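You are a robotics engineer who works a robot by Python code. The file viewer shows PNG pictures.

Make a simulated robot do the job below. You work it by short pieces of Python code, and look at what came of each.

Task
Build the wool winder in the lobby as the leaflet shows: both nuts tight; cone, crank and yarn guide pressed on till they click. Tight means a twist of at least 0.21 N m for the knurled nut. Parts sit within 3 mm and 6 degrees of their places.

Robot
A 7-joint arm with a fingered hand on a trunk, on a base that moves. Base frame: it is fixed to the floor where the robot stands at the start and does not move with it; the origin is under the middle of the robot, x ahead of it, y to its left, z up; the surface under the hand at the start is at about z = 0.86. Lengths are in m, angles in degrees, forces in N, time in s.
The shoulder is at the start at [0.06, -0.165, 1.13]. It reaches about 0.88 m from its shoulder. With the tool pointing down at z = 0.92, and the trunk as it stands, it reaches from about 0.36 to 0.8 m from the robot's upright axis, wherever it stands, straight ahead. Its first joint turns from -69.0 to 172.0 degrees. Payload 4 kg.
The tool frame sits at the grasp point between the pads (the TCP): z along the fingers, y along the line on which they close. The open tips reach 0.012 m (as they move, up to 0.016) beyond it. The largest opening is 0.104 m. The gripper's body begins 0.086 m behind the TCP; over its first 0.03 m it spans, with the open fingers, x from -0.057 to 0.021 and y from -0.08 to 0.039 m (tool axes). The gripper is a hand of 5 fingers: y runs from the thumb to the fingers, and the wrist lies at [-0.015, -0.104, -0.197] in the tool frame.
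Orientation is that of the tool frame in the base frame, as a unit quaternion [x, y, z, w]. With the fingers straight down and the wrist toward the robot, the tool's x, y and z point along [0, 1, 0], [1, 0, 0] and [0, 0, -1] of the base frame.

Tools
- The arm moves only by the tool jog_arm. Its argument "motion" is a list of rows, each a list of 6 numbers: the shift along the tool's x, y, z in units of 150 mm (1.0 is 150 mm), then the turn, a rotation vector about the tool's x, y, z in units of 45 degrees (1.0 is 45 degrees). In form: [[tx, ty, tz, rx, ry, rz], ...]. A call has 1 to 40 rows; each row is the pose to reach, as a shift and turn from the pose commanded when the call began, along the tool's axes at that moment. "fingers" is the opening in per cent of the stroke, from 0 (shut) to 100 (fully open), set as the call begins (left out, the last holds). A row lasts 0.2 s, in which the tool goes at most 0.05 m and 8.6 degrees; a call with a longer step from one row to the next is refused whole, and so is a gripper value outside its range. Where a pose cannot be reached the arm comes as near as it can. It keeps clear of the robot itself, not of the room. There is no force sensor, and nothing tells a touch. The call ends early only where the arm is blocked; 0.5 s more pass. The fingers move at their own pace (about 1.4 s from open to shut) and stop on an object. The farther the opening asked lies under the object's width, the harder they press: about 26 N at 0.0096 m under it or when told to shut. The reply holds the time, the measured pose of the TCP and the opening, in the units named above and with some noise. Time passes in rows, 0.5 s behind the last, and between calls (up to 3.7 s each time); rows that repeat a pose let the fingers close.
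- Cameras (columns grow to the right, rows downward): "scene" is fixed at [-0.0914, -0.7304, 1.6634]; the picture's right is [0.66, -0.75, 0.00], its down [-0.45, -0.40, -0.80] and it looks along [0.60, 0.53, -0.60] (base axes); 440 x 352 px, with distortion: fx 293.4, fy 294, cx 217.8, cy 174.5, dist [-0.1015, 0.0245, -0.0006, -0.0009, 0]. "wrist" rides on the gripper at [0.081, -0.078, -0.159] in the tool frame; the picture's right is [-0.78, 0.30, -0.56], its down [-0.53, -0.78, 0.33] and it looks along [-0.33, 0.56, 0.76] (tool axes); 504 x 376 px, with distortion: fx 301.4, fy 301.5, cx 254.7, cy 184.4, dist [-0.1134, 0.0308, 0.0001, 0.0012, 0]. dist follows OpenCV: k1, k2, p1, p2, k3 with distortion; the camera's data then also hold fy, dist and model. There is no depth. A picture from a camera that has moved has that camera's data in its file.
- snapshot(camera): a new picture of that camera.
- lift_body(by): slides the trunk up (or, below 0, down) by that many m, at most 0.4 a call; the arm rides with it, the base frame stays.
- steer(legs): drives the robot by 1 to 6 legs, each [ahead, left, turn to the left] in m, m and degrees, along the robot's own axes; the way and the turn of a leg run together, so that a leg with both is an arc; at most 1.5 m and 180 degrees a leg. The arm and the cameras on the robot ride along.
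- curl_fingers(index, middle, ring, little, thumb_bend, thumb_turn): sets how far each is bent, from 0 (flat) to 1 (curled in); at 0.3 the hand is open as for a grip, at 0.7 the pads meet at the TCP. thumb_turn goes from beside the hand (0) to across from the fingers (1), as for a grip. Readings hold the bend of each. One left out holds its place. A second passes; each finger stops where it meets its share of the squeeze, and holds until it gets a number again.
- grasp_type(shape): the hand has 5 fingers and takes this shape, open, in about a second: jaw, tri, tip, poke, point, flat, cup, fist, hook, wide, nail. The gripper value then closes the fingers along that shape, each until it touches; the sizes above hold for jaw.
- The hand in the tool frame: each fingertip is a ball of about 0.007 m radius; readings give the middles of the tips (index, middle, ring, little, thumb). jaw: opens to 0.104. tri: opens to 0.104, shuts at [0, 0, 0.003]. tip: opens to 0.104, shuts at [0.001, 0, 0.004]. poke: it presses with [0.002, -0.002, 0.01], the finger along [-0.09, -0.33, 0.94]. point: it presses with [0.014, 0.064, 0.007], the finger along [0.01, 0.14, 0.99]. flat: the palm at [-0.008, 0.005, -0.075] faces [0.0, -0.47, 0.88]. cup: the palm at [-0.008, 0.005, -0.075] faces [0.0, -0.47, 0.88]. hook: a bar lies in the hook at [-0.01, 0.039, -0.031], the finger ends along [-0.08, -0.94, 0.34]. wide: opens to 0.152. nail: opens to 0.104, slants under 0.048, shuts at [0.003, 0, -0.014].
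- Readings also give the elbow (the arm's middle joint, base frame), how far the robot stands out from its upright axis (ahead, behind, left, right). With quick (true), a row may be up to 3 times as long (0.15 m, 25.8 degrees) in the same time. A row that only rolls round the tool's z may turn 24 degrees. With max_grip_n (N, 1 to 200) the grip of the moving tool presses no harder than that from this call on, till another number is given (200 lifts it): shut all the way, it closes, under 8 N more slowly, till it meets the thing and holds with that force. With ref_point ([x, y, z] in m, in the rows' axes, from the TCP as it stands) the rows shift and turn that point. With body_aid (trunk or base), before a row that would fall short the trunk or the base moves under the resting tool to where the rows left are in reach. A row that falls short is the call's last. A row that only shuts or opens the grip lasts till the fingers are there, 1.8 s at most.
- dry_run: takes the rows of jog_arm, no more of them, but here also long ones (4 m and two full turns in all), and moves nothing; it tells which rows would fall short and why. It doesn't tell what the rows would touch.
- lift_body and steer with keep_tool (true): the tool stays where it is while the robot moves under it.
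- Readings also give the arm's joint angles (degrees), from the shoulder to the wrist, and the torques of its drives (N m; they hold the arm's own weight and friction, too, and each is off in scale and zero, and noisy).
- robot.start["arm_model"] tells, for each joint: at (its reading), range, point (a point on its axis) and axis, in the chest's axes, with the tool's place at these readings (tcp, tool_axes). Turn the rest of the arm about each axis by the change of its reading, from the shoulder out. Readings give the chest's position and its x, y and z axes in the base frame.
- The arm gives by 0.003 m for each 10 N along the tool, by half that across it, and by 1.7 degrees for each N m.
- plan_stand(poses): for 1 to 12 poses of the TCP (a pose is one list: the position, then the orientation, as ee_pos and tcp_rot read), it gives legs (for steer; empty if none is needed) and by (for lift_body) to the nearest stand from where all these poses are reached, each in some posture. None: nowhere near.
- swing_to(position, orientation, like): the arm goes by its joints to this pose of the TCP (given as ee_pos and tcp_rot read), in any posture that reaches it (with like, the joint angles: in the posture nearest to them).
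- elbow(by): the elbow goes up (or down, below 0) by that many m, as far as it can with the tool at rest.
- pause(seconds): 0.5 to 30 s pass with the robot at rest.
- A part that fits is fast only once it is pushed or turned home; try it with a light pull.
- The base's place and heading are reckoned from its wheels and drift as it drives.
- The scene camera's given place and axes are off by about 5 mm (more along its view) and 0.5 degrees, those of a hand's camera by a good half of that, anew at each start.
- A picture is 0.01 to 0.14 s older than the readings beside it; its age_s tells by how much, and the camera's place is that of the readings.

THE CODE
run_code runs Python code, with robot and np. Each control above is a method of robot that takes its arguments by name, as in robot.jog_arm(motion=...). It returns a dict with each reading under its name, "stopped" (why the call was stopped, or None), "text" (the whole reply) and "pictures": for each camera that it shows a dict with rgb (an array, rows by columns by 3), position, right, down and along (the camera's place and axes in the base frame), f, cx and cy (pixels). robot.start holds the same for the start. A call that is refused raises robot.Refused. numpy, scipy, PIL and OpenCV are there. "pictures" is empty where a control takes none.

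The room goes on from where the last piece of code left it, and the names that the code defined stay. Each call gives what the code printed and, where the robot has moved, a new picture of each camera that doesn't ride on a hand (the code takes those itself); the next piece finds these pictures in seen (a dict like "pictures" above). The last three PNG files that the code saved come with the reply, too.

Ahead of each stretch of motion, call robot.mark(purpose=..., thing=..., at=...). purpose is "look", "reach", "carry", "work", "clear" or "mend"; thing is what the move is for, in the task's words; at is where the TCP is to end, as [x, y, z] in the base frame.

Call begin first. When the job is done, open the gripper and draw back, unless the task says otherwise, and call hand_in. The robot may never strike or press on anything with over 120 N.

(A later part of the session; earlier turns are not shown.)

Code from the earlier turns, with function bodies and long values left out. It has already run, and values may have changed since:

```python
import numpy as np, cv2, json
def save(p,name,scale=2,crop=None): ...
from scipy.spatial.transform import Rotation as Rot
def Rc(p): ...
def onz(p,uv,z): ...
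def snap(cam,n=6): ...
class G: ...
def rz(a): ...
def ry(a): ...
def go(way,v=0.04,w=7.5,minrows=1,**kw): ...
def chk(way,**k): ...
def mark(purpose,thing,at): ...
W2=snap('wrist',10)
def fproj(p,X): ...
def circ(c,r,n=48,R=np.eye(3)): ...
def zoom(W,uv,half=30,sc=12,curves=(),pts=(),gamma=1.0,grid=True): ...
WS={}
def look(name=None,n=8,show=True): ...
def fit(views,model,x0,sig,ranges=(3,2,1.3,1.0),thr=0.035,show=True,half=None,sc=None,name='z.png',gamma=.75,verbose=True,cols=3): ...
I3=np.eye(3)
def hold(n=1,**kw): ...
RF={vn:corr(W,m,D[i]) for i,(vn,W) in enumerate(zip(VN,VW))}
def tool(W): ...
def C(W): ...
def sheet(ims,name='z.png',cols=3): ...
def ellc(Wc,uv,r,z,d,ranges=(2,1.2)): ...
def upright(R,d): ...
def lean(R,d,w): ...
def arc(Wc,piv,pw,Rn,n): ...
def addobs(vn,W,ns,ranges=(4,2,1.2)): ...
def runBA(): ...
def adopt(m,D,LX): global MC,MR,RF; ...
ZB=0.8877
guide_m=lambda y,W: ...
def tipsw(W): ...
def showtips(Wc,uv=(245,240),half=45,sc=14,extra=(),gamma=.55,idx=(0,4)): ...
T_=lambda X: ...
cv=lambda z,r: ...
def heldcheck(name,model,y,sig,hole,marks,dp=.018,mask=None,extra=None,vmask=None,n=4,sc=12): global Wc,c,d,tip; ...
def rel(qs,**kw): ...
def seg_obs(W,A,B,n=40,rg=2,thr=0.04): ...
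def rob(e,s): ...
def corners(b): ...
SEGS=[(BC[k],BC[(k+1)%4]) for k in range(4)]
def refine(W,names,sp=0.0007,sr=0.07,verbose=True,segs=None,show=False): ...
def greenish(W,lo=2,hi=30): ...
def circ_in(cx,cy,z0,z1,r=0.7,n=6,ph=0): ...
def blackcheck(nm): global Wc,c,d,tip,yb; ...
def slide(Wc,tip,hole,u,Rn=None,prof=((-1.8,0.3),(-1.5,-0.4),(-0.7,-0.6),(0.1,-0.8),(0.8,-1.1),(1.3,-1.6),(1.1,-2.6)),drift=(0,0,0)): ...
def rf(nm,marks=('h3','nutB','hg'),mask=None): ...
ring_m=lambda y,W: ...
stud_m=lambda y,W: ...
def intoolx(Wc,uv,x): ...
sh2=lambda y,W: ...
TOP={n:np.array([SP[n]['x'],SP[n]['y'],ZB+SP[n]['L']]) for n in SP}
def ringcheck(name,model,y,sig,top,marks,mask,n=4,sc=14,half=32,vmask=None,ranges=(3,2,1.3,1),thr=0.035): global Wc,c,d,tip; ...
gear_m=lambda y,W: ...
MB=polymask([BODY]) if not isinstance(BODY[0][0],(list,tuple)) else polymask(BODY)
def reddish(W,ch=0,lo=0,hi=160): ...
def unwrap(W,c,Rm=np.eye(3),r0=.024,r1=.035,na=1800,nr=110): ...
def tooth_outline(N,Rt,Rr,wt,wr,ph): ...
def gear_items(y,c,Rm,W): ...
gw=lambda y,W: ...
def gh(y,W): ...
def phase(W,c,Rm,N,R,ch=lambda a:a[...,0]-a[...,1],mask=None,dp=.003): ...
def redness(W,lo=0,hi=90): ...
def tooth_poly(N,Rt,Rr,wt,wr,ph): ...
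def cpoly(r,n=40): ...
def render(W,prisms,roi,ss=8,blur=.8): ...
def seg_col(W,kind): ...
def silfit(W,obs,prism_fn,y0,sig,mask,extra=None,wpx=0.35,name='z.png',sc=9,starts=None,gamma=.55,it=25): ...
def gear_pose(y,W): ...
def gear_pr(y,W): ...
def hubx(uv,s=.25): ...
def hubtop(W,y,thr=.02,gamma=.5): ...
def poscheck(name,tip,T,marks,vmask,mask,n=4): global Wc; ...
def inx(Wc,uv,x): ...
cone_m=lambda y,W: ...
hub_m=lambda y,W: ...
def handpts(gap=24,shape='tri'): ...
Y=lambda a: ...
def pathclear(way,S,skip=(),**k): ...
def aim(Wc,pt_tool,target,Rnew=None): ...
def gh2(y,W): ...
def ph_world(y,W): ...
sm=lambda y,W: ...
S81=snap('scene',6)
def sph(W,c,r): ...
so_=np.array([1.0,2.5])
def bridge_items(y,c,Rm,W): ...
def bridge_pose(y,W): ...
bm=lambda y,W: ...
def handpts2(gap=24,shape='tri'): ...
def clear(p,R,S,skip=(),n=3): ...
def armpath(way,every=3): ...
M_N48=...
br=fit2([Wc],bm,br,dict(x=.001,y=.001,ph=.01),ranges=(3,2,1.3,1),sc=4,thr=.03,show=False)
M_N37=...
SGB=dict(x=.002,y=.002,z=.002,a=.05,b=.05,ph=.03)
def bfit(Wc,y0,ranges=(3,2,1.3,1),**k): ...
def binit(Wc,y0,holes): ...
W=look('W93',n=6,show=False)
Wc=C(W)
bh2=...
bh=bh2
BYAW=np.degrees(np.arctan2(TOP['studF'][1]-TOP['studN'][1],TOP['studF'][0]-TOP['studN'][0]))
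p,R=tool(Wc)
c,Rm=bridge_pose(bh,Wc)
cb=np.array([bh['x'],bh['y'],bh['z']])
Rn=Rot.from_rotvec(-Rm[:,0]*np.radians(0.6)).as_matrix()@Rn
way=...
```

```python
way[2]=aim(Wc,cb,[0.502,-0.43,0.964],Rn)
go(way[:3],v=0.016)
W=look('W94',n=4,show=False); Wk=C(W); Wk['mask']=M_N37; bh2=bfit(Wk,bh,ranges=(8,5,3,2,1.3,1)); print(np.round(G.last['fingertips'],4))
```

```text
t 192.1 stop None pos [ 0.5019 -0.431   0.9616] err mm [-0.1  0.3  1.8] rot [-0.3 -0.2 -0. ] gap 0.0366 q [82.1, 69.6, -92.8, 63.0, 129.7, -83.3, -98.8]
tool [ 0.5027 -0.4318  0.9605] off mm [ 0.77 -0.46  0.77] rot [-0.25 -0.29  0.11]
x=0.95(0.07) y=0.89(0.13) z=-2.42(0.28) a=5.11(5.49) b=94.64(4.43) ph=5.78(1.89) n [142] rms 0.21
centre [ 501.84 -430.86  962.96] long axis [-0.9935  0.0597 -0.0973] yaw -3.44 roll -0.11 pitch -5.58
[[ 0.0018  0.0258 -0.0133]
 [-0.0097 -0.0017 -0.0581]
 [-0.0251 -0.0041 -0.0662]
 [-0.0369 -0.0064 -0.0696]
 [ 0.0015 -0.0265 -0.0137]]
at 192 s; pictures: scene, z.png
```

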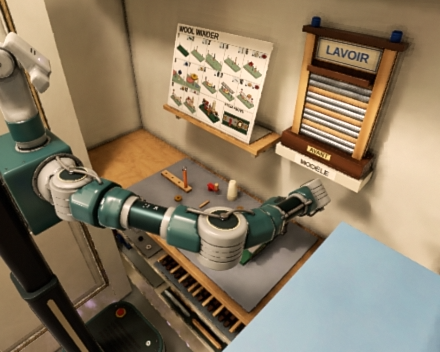

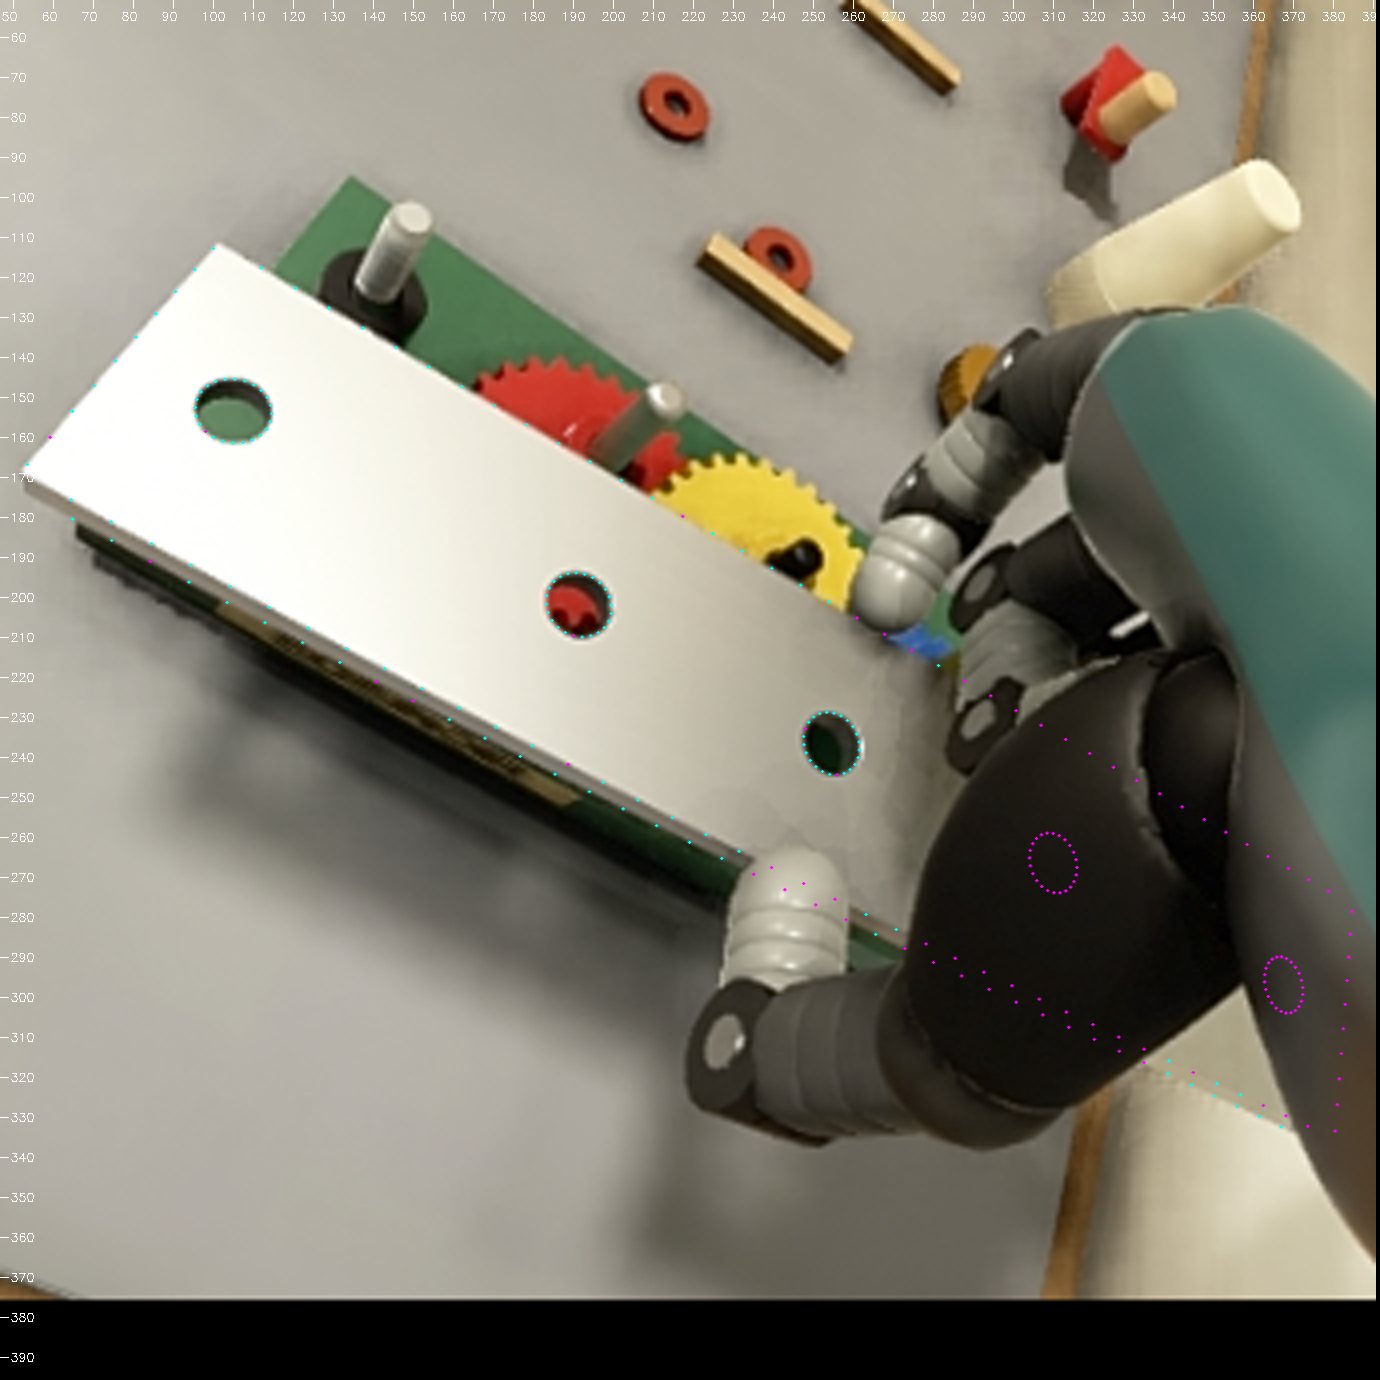

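```python
bh=bh2
def bmask(Wc,y):
    c,Rm=bridge_pose(y,Wc); P=np.array([[sx*.116,sy*.024,z] for sx in (-1,1) for sy in (-1,1) for z in (0,.006)]); 
    P=np.vstack([np.linspace(a,b,8) for a in P for b in P]); uv=fproj(Wc,c+P@Rm.T); m=np.zeros((376,504),np.uint8); cv2.fillConvexPoly(m,cv2.convexHull(uv.round().astype(np.int32)),1); return m
W['mask']=np.maximum(M_N37,bmask(Wk,bh))
Wc=refine(W,['washA','nutB']); Wc['mask']=None
pins=lambda y,W:[((y['x'],y['y'],ZB),I3,[(.004,y['z0'],.004,y['h'])],('0b',))]
ims=[]
for k,z0 in (('studN',.04),('steel',.036)):
    T_=TOP[k]; q=fit([Wc],pins,dict(x=T_[0],y=T_[1],z0=z0,h=T_[2]-ZB-.0003),dict(x=.001,y=.001),ranges=(2,1.3,1),name=None,sc=14); ims+=G.ims; print(k,T_)
sheet(ims)
print(SEGS)
```

```text
refine d [-0.12 -0.08  0.36  0.   -0.01 -0.03] sd [0.32 0.43 0.52] {'washA': [0.2, 0.2]} [(18, -0.03), (10, -0.05)]
x=409.25(0.06) y=-370.77(0.14) n [66] rms 0.4
studN [ 0.4095 -0.3699  0.946 ]
x=462.92(0.10) y=-373.63(0.15) n [42] rms 0.47
steel [ 0.463  -0.3732  0.9458]
[(array([ 0.3902, -0.324 ,  0.8877]), array([ 0.6298, -0.3382,  0.8877])), (array([ 0.6298, -0.3382,  0.8877]), array([ 0.6241, -0.435 ,  0.8877])), (array([ 0.6241, -0.435 ,  0.8877]), array([ 0.3845, -0.4207,  0.8877])), (array([ 0.3845, -0.4207,  0.8877]), array([ 0.3902, -0.324 ,  0.8877]))]
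at 192 s; pictures: z.png
```

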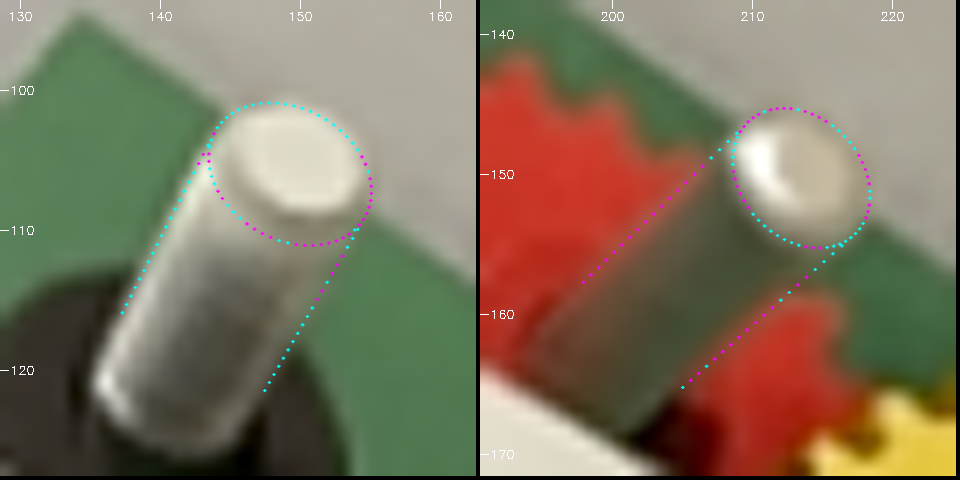

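```python
def bdes(pitch): return rz(BYAW+180)@ry(pitch)
print(bdes(2.5)[:,0])
CB=(TOP['studN']+TOP['studF'])/2
def baim(Wc,y,z,pitch,dxy=(0,0),dyaw=0):
    p,R=tool(Wc); c,Rm=bridge_pose(y,Wc); Rn=rz(dyaw)@bdes(pitch)@Rm.T@R
    return aim(Wc,np.array([y['x'],y['y'],y['z']]),[CB[0]+dxy[0],CB[1]+dxy[1],z],Rn)
way=[baim(Wc,bh,0.9655,3.2,(-0.001,-0.022)),baim(Wc,bh,0.961,2.3,(0.0004,-0.0012))]
go(way,v=0.012)
```

```text
[-0.9972  0.0601 -0.0436]
t 193.7 stop None pos [ 0.5076 -0.3777  0.9585] err mm [-0.2 -0.4  1.1] rot [0.  0.  0.1] gap 0.0366 q [82.4, 67.1, -93.8, 68.8, 129.3, -80.4, -90.5]
at 194 s; pictures: scene
```

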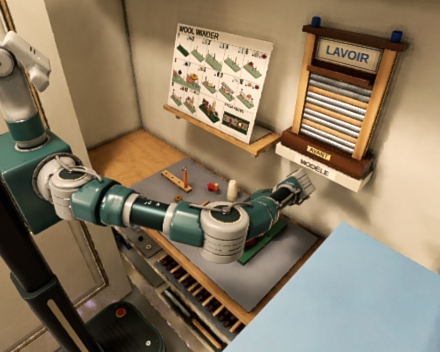

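```python
def bcheck(name,y0,ranges=(4,3,2,1.3,1),n=6,marks=('washA','nutB')):
    global Wc
    W=look(name,n=n,show=False); Wk=C(W); Wk['mask']=M_N37; y=fit2([Wk],bm,y0,SGB,ranges=ranges,thr=.03,show=False)
    W['mask']=np.maximum(M_N37,bmask(Wk,y)); Wc=refine(W,list(marks)); Wc['mask']=M_N37; p,R=tool(Wc)
    c,Rm=bridge_pose(y,Wc); print('centre',(c*1e3).round(2),'yaw',np.degrees(np.arctan2(-Rm[1,0],-Rm[0,0])).round(2),'roll',np.degrees(Rm[2,1]).round(2),'pitch',np.degrees(Rm[2,0]).round(2),'off',((p-G.p)*1e3).round(2))
    for k,hx in (('studN',.098),('steel',.044),('black',0),('brass',-.044),('studF',-.098)): print(k,((c+Rm[:,0]*hx-TOP[k])*1e3).round(2))
    mg=(255,0,255); ims=[zoom(Wc,fproj(Wc,c+Rm@np.array([hx,0,.006]))[0],18,14,[(circ(TOP[k],.003),mg),(circ(TOP[k]-[0,0,.001],.004),mg),(circ(c+Rm[:,0]*hx,.0046,R=Rm),(0,255,255))],gamma=.6) for k,hx in (('studN',.098),('steel',.044),('black',0))]
    sheet(ims); save(W,'w.png',3); return y
bh=bcheck('W95',bh)
```

```text
tool [ 0.507  -0.3772  0.9583] off mm [-0.89  0.11  0.91] rot [ 0.05 -0.06  0.1 ]
x=0.76(0.08) y=0.88(0.15) z=-2.15(0.31) a=8.04(5.40) b=132.58(4.66) ph=5.28(2.04) n [138] rms 0.21
refine d [ 1.21 -0.18 -0.2   0.   -0.04 -0.04] sd [0.29 0.25 0.21] {'washA': [0.2, 0.1]} [(11, 0.09), (28, 0.09), (19, -0.01)]
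centre [ 507.75 -376.54  960.35] yaw -3.53 roll -0.11 pitch -4.25 off [ 0.48 -0.1   0.77]
studN [ 0.71 -0.63  7.07]
steel [ 0.92 -0.69 11.31]
black [ 0.56 -0.67 31.54]
brass [-0.25 -0.35  4.21]
studF [-0.   -0.86 21.62]
at 194 s; pictures: z.png, w.png
```

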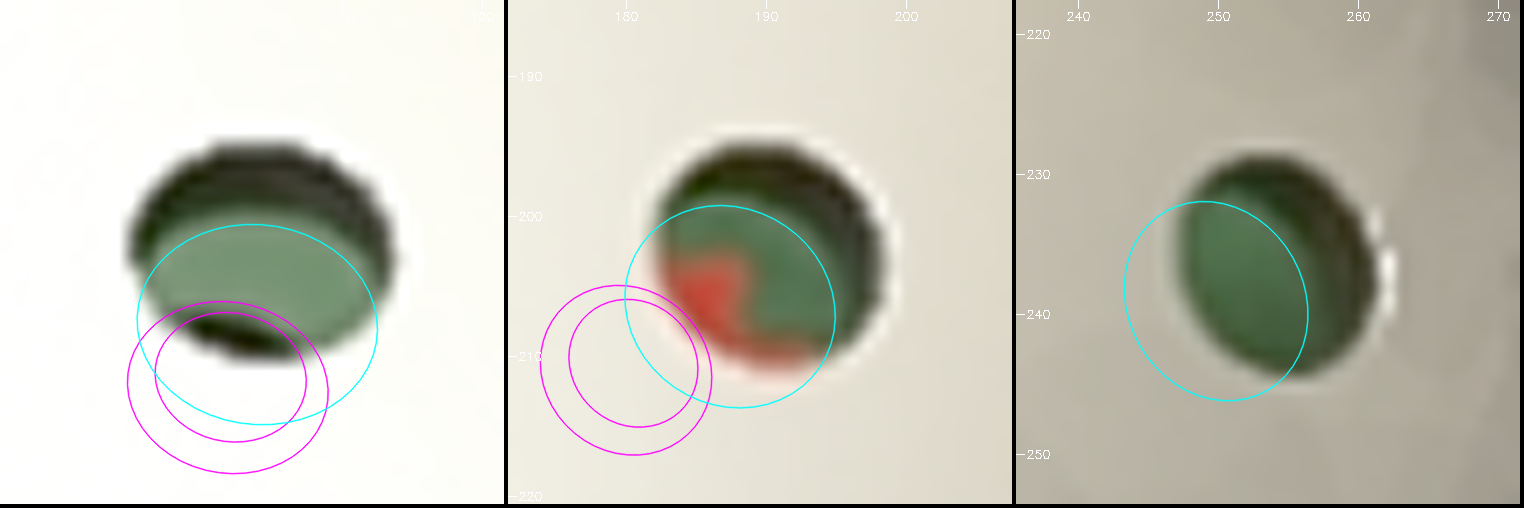

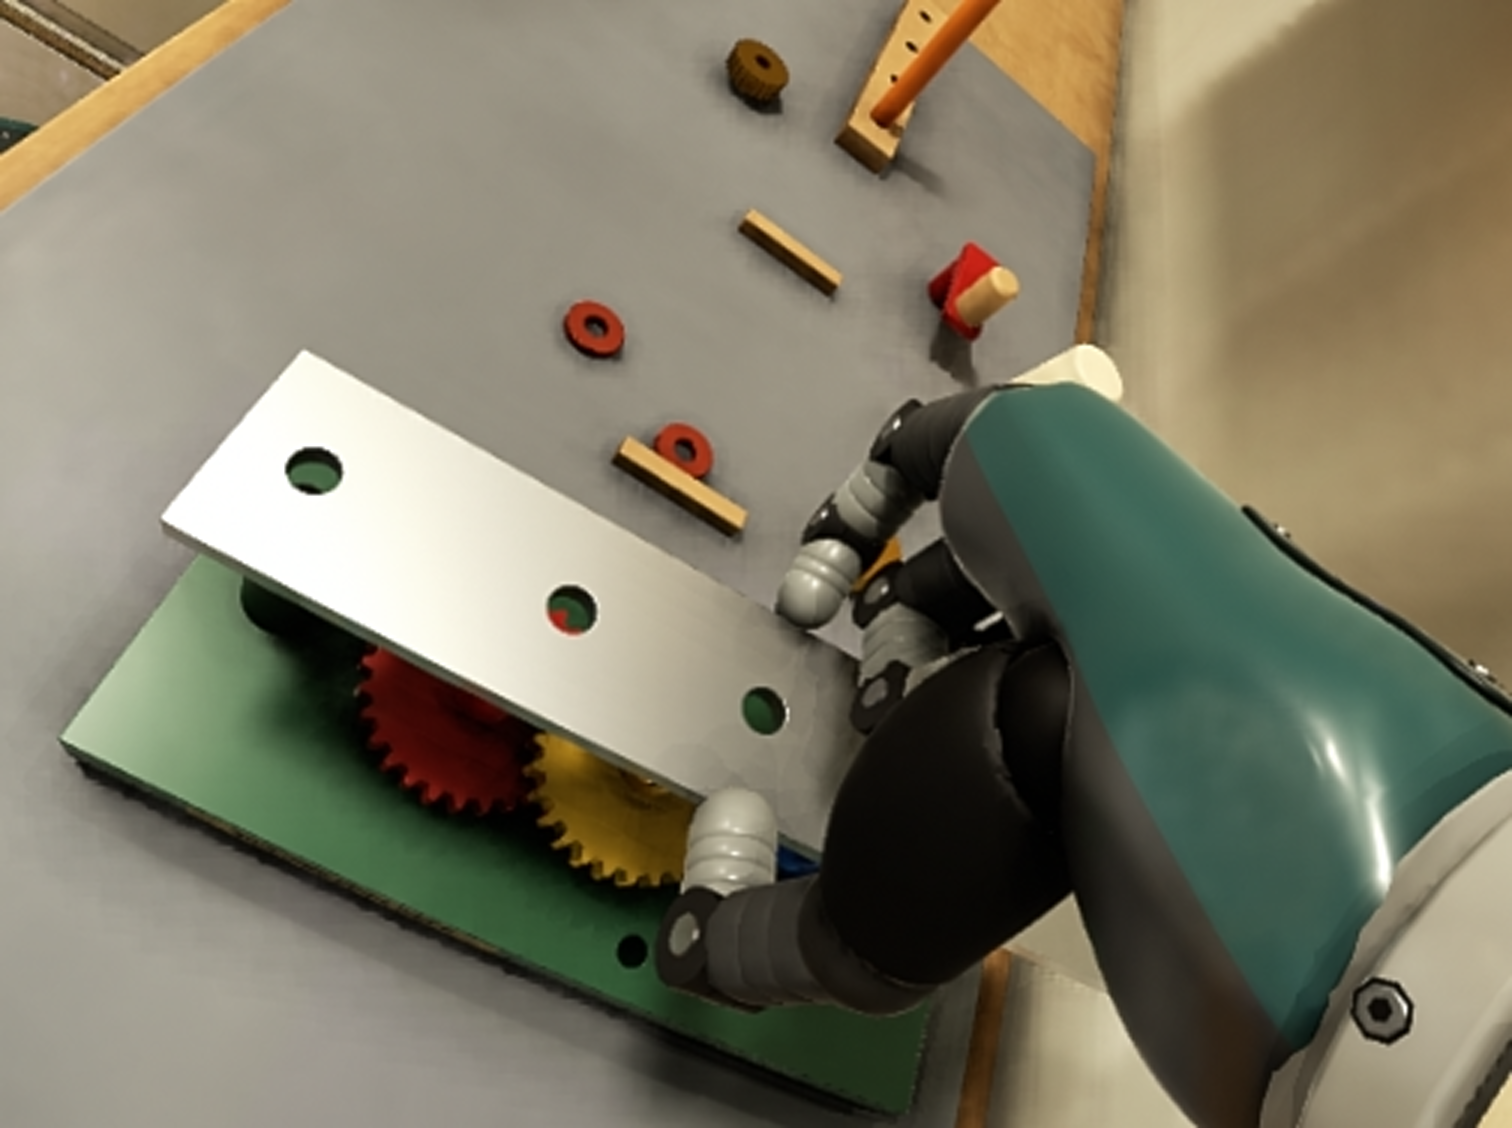

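```python
rel([(-0.2,0.25,-2),(-0.2,0.25,-4.5),(-0.2,0.25,-7),(-0.2,0.25,-9.5),(-0.2,0.25,-12),(-0.2,0.25,-14.5)])
bh=bcheck('W96',bh,n=4,marks=('washA','hg'))
```

```text
t 195.3 stop None pos [ 0.5069 -0.3757  0.9422] err mm [-0.7  1.4 -0.7] rot [0.2 0.  0.1] gap 0.0366 q [80.5, 66.5, -93.7, 68.1, 129.5, -79.1, -91.7]
tool [ 0.5066 -0.3759  0.9443] off mm [-1.08  1.2   1.38] rot [ 0.17 -0.07  0.1 ]
x=0.78(0.09) y=0.81(0.15) z=-2.22(0.33) a=9.58(5.53) b=138.95(4.93) ph=4.20(2.16) n [129] rms 0.25
refine d [ 1.42 -0.64 -0.78 -0.04 -0.05 -0.  ] sd [0.28 0.22 0.21] {'washA': [0.0, 0.1]} [(13, -0.03), (24, 0.06), (17, 0.01)]
centre [ 507.54 -375.82  945.76] yaw -3.55 roll -0.1 pitch -4.63 off [0.49 0.45 0.61]
studN [ 0.55  0.13 -8.16]
steel [ 0.73  0.05 -3.57]
black [ 0.34  0.05 16.96]
brass [ -0.48   0.36 -10.09]
studF [-0.27 -0.17  7.69]
at 195 s; pictures: scene, z.png, w.png
```

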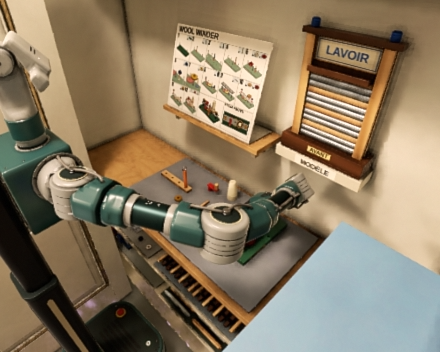

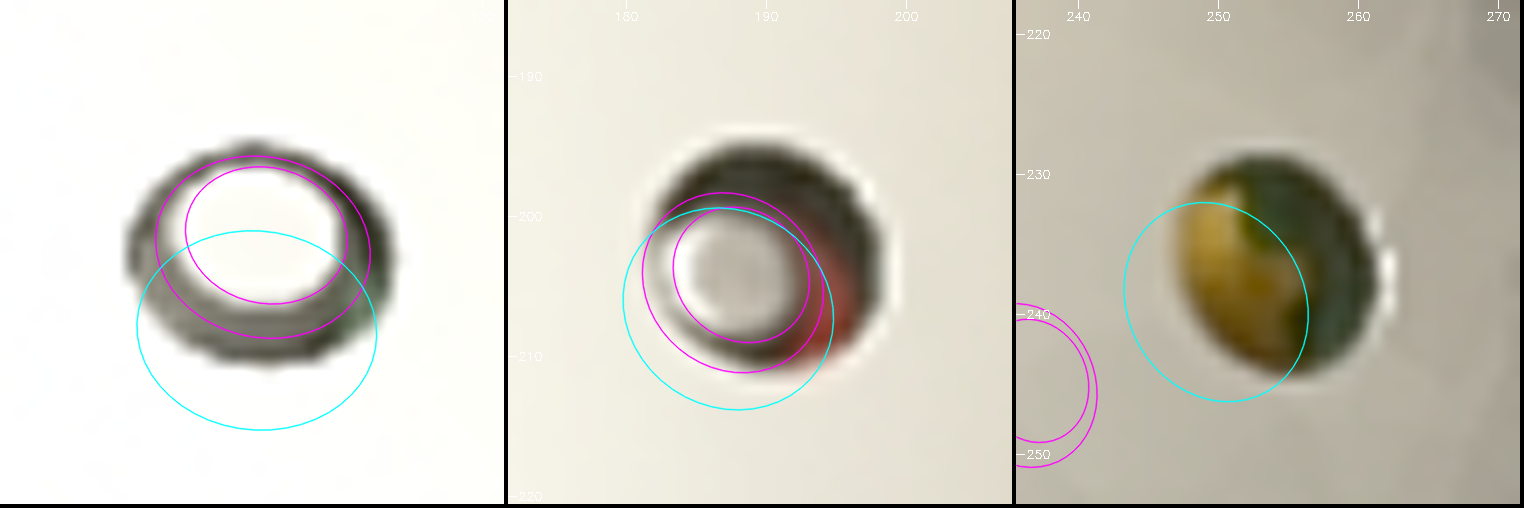

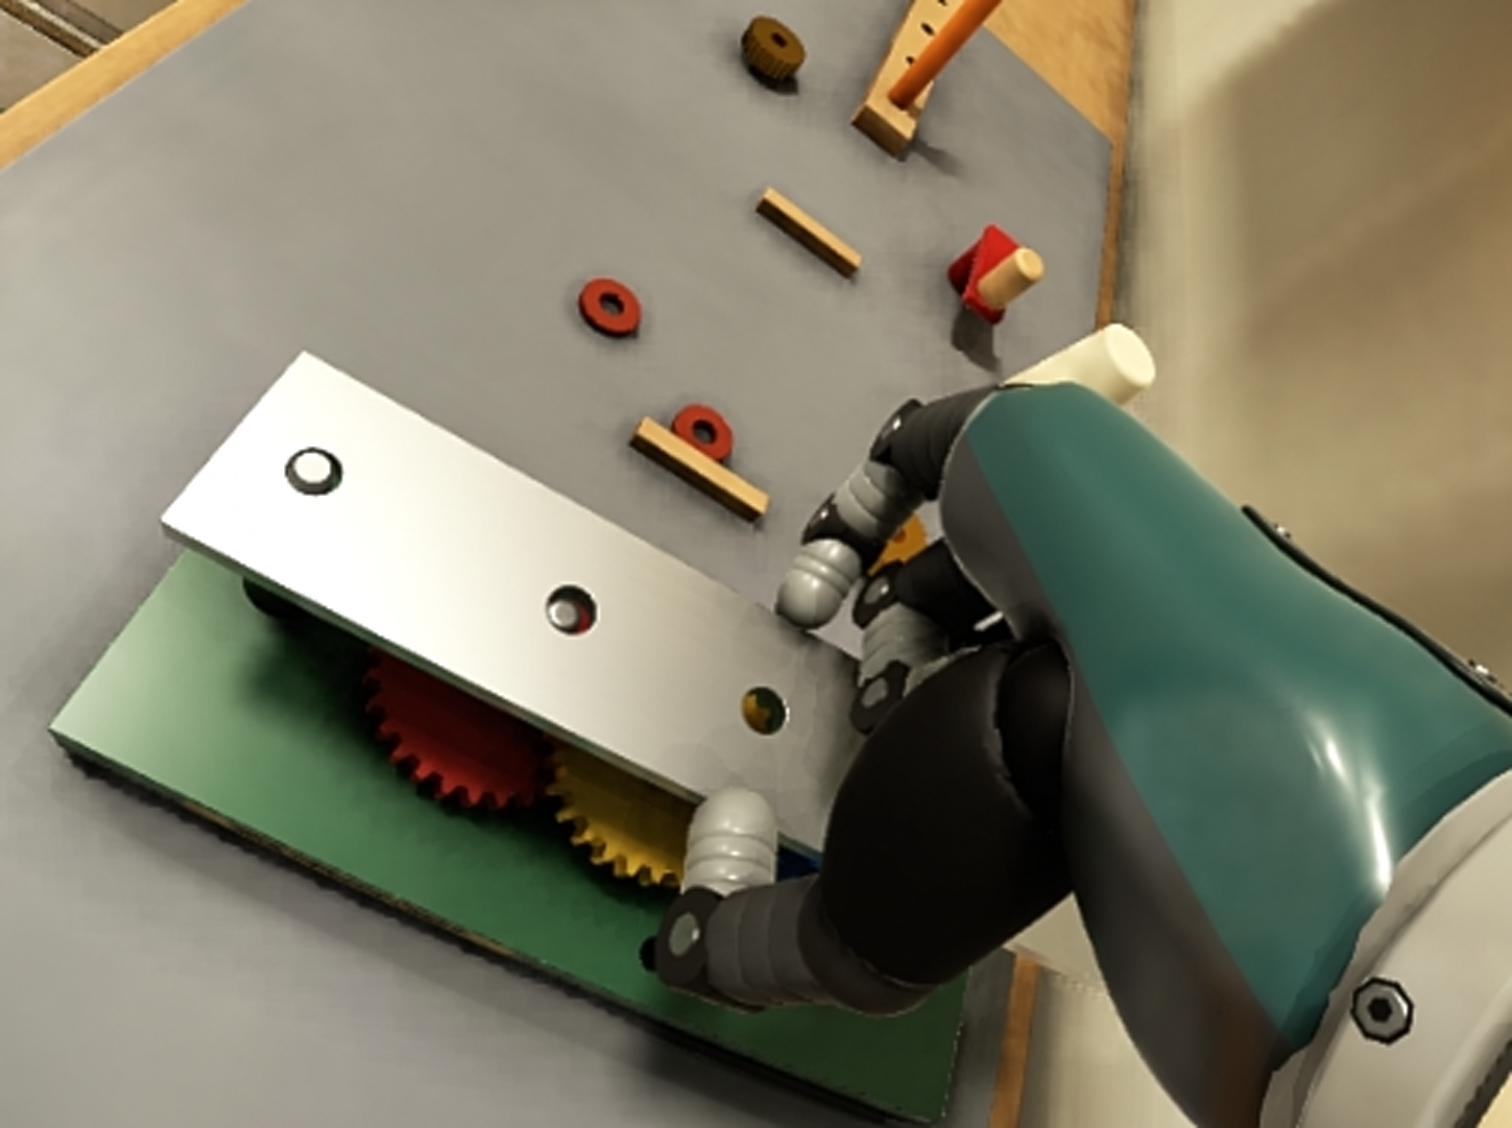

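```python
rel([(0,0,-3),(0,0,-7),(0,0,-10.5),(0,0,-14),(0,0,-17),(0,0,-19.5),(0,0,-21.5)])
bh=bcheck('W97',dict(bh,b=bh['b']-.02),ranges=(6,4,3,2,1.3,1),n=4,marks=('washA',))
```

```text
t 197.2 stop None pos [ 0.508  -0.3773  0.923 ] err mm [ 0.4 -0.2  1.6] rot [-0.2 -0.3  0.1] gap 0.0366 q [78.0, 65.6, -93.6, 66.9, 129.5, -77.2, -93.5]
tool [ 0.5102 -0.3762  0.9226] off mm [2.54 0.85 1.23] rot [-0.17 -0.3   0.12]
x=1.01(0.08) y=0.86(0.15) z=-2.17(0.32) a=7.00(5.37) b=96.19(4.96) ph=3.53(2.07) n [126] rms 0.25
refine d [-1.15 -0.67  0.62 -0.07  0.01 -0.03] sd [0.27 0.21 0.19] {'washA': [0.1, 0.5]} [(8, -0.0), (23, 0.04), (14, -0.09)]
centre [ 508.22 -376.25  925.36] yaw -3.58 roll 0.11 pitch -2.37 off [ 1.4  -0.06  1.75]
studN [  0.99  -0.24 -24.7 ]
steel [  1.31  -0.36 -22.23]
black [ 1.02 -0.38 -3.45]
brass [  0.3   -0.1  -32.22]
studF [  0.64  -0.66 -16.58]
at 197 s; pictures: scene, z.png, w.png
```

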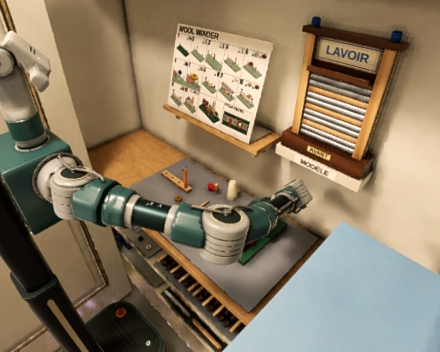

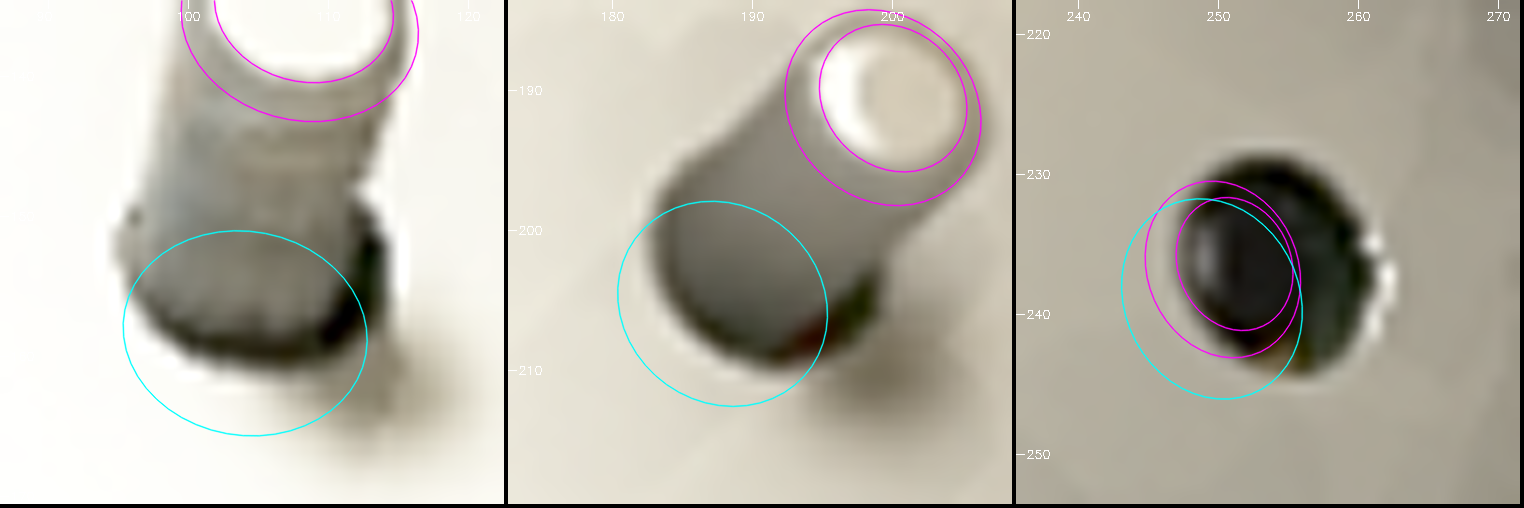

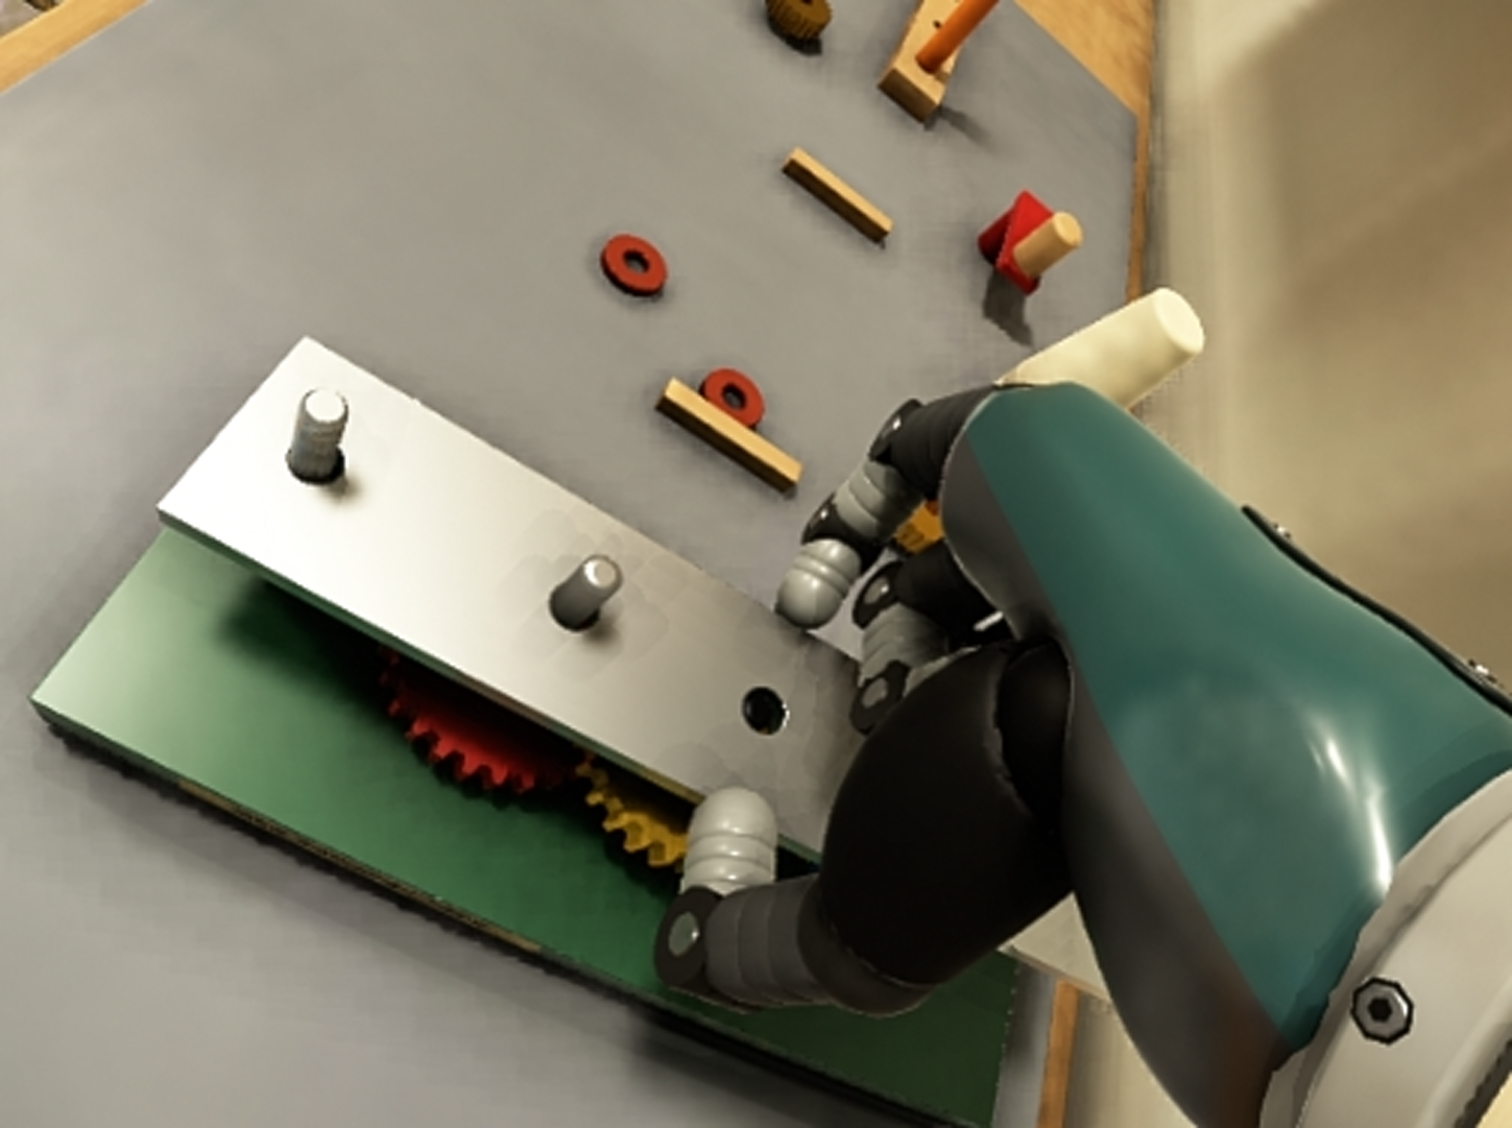

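```python
mark('clear','bridge',[.507,-.376,.965])
hold(1,fingers=50)
W=look('W98',n=6,show=True); W['mask']=np.maximum(M_N48,bmask(C(W),dict(br,x=CB[0],y=CB[1],z=.921,ph=np.radians(BYAW))))
Wc=refine(W,['washA']); Wc['mask']=M_N48; RF['W98']=Wc
bs_=fit2([Wc],bm,dict(br,x=CB[0],y=CB[1],z=.921,ph=np.radians(BYAW)),dict(x=.001,y=.001,z=.002,a=.02,b=.03,ph=.01),ranges=(4,3,2,1.3,1),sc=4,thr=.03); print(np.round(G.last['fingertips'],4))
```

```text
t 198.5 stop None pos [ 0.508  -0.3771  0.9231] err mm [ 0.4 -0.   1.7] rot [-0.2 -0.3  0.1] gap 0.0515 q [78.0, 65.7, -93.6, 66.9, 129.5, -77.2, -93.5]
tool [ 0.5102 -0.376   0.9227] off mm [2.5  1.13 1.36] rot [-0.18 -0.32  0.12]
refine d [-1.1   0.15  0.52 -0.03  0.02  0.  ] sd [0.28 0.24 0.2 ] {'washA': [-0.3, 1.2]} [(12, -0.1), (8, 0.08), (13, -0.08)]
x=508.11(0.06) y=-375.03(0.10) z=921.15(0.19) a=-3.36(5.14) b=-3.56(3.06) ph=-65.86(1.34) n [129] rms 0.26
[[ 0.0001  0.0334 -0.0111]
 [-0.009  -0.0038 -0.0481]
 [-0.0259 -0.0062 -0.0568]
 [-0.0369 -0.0067 -0.0639]
 [-0.0002 -0.0343 -0.0127]]
at 198 s; pictures: scene, w.png, z.png
```

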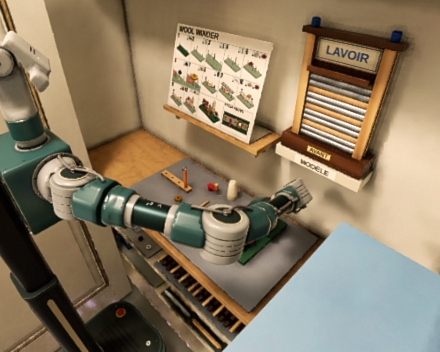

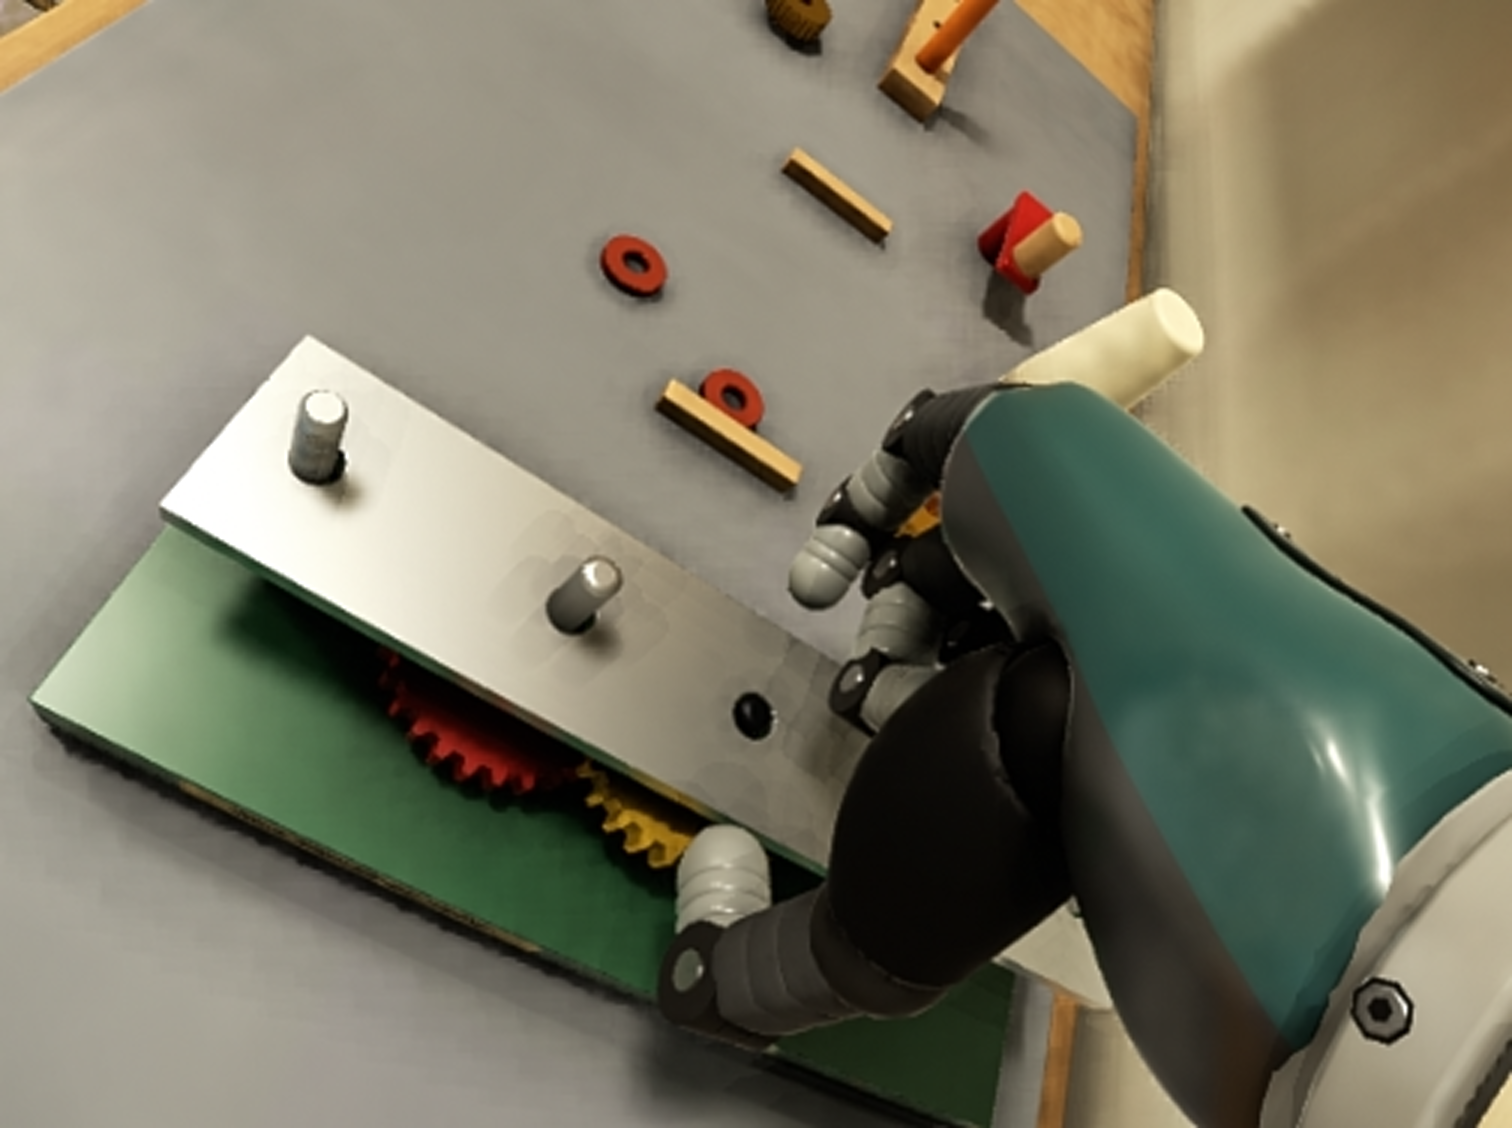

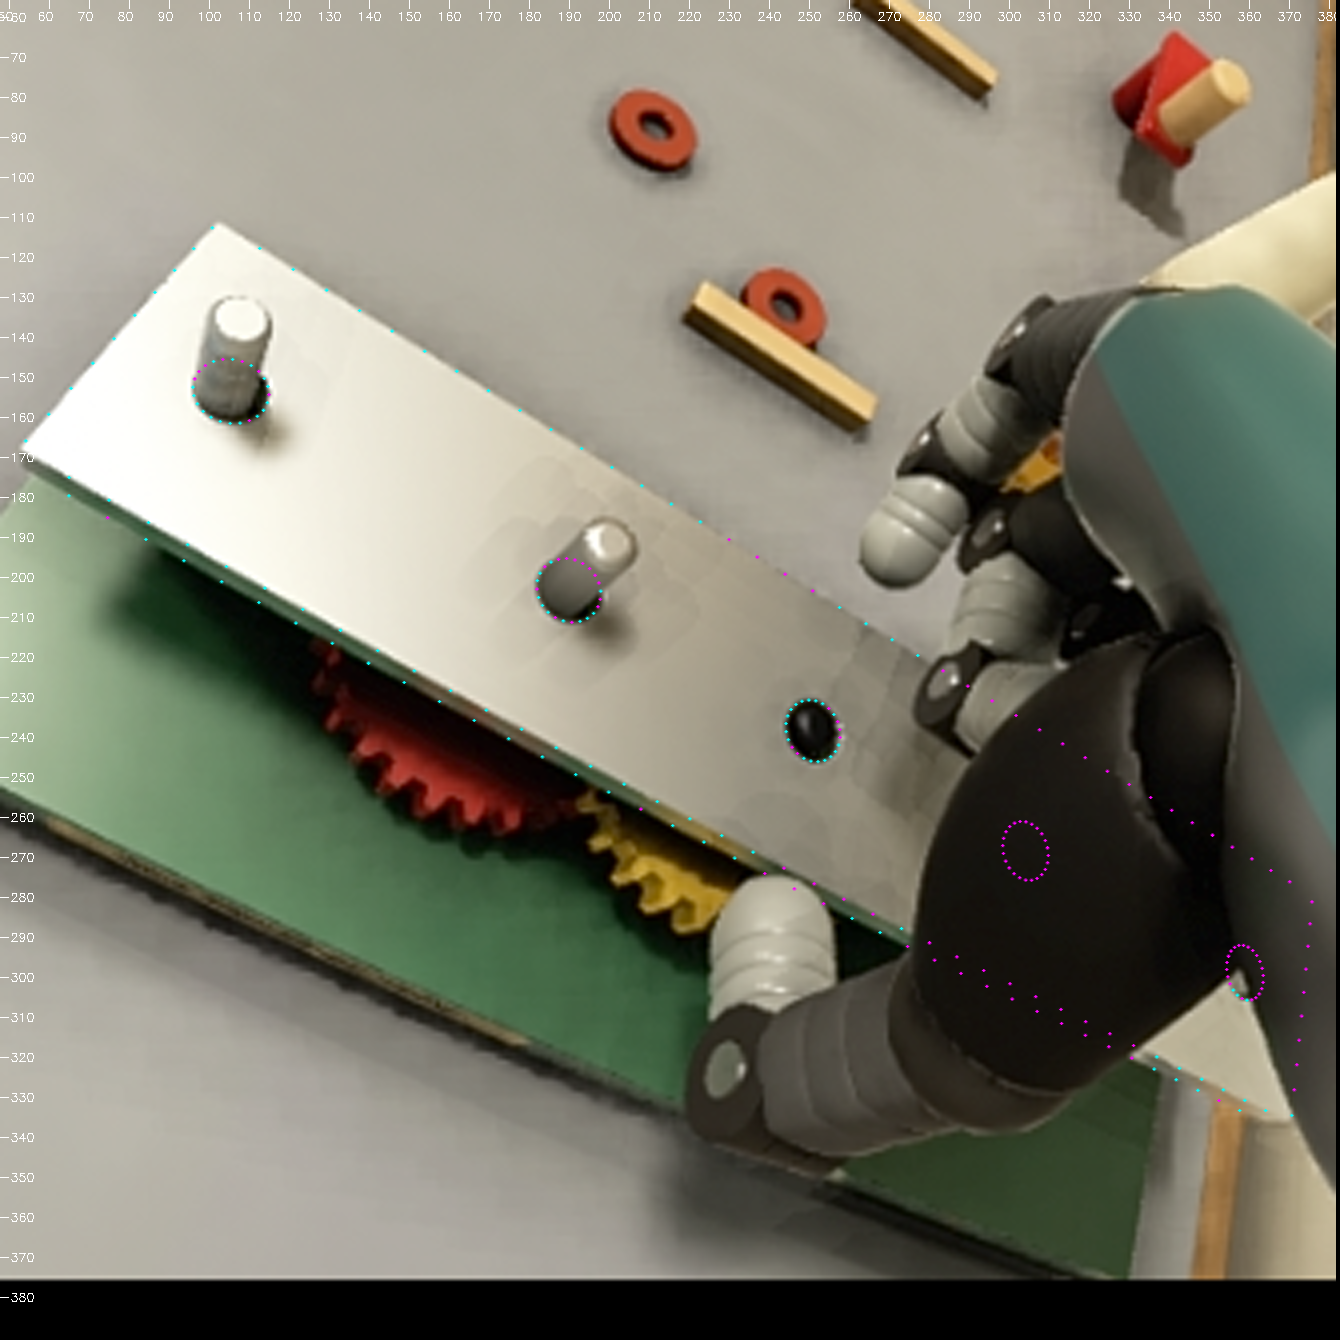

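```python
XD=onz(S81,np.array((151,212))+so_,.876); print(XD); ims=[]
for k,Wk in list(RF.items())+[(k,C(w)) for k,w in WS.items() if k not in RF]:
    if ((XD-Wk['position'])@Wk['along'])<0.08: continue
    cc=(XD-Wk['position'])@Rc(Wk)
    if np.abs(cc[:2]/cc[2]).max()>1.1: continue
    uv=fproj(Wk,XD)[0]
    if -10<uv[0]<514 and -10<uv[1]<386 and not MB[np.clip(int(uv[1]),0,375),np.clip(int(uv[0]),0,503)]:
        im=zoom(Wk,uv,45,5,gamma=.7); cv2.putText(im,k,(30,50),0,1,(255,255,0),2); ims.append(im)
sheet(ims[:12],cols=4); save(W2,'w.png',3)
```

```text
[ 0.341  -0.0117  0.876 ]
at 198 s; pictures: z.png, w.png
```

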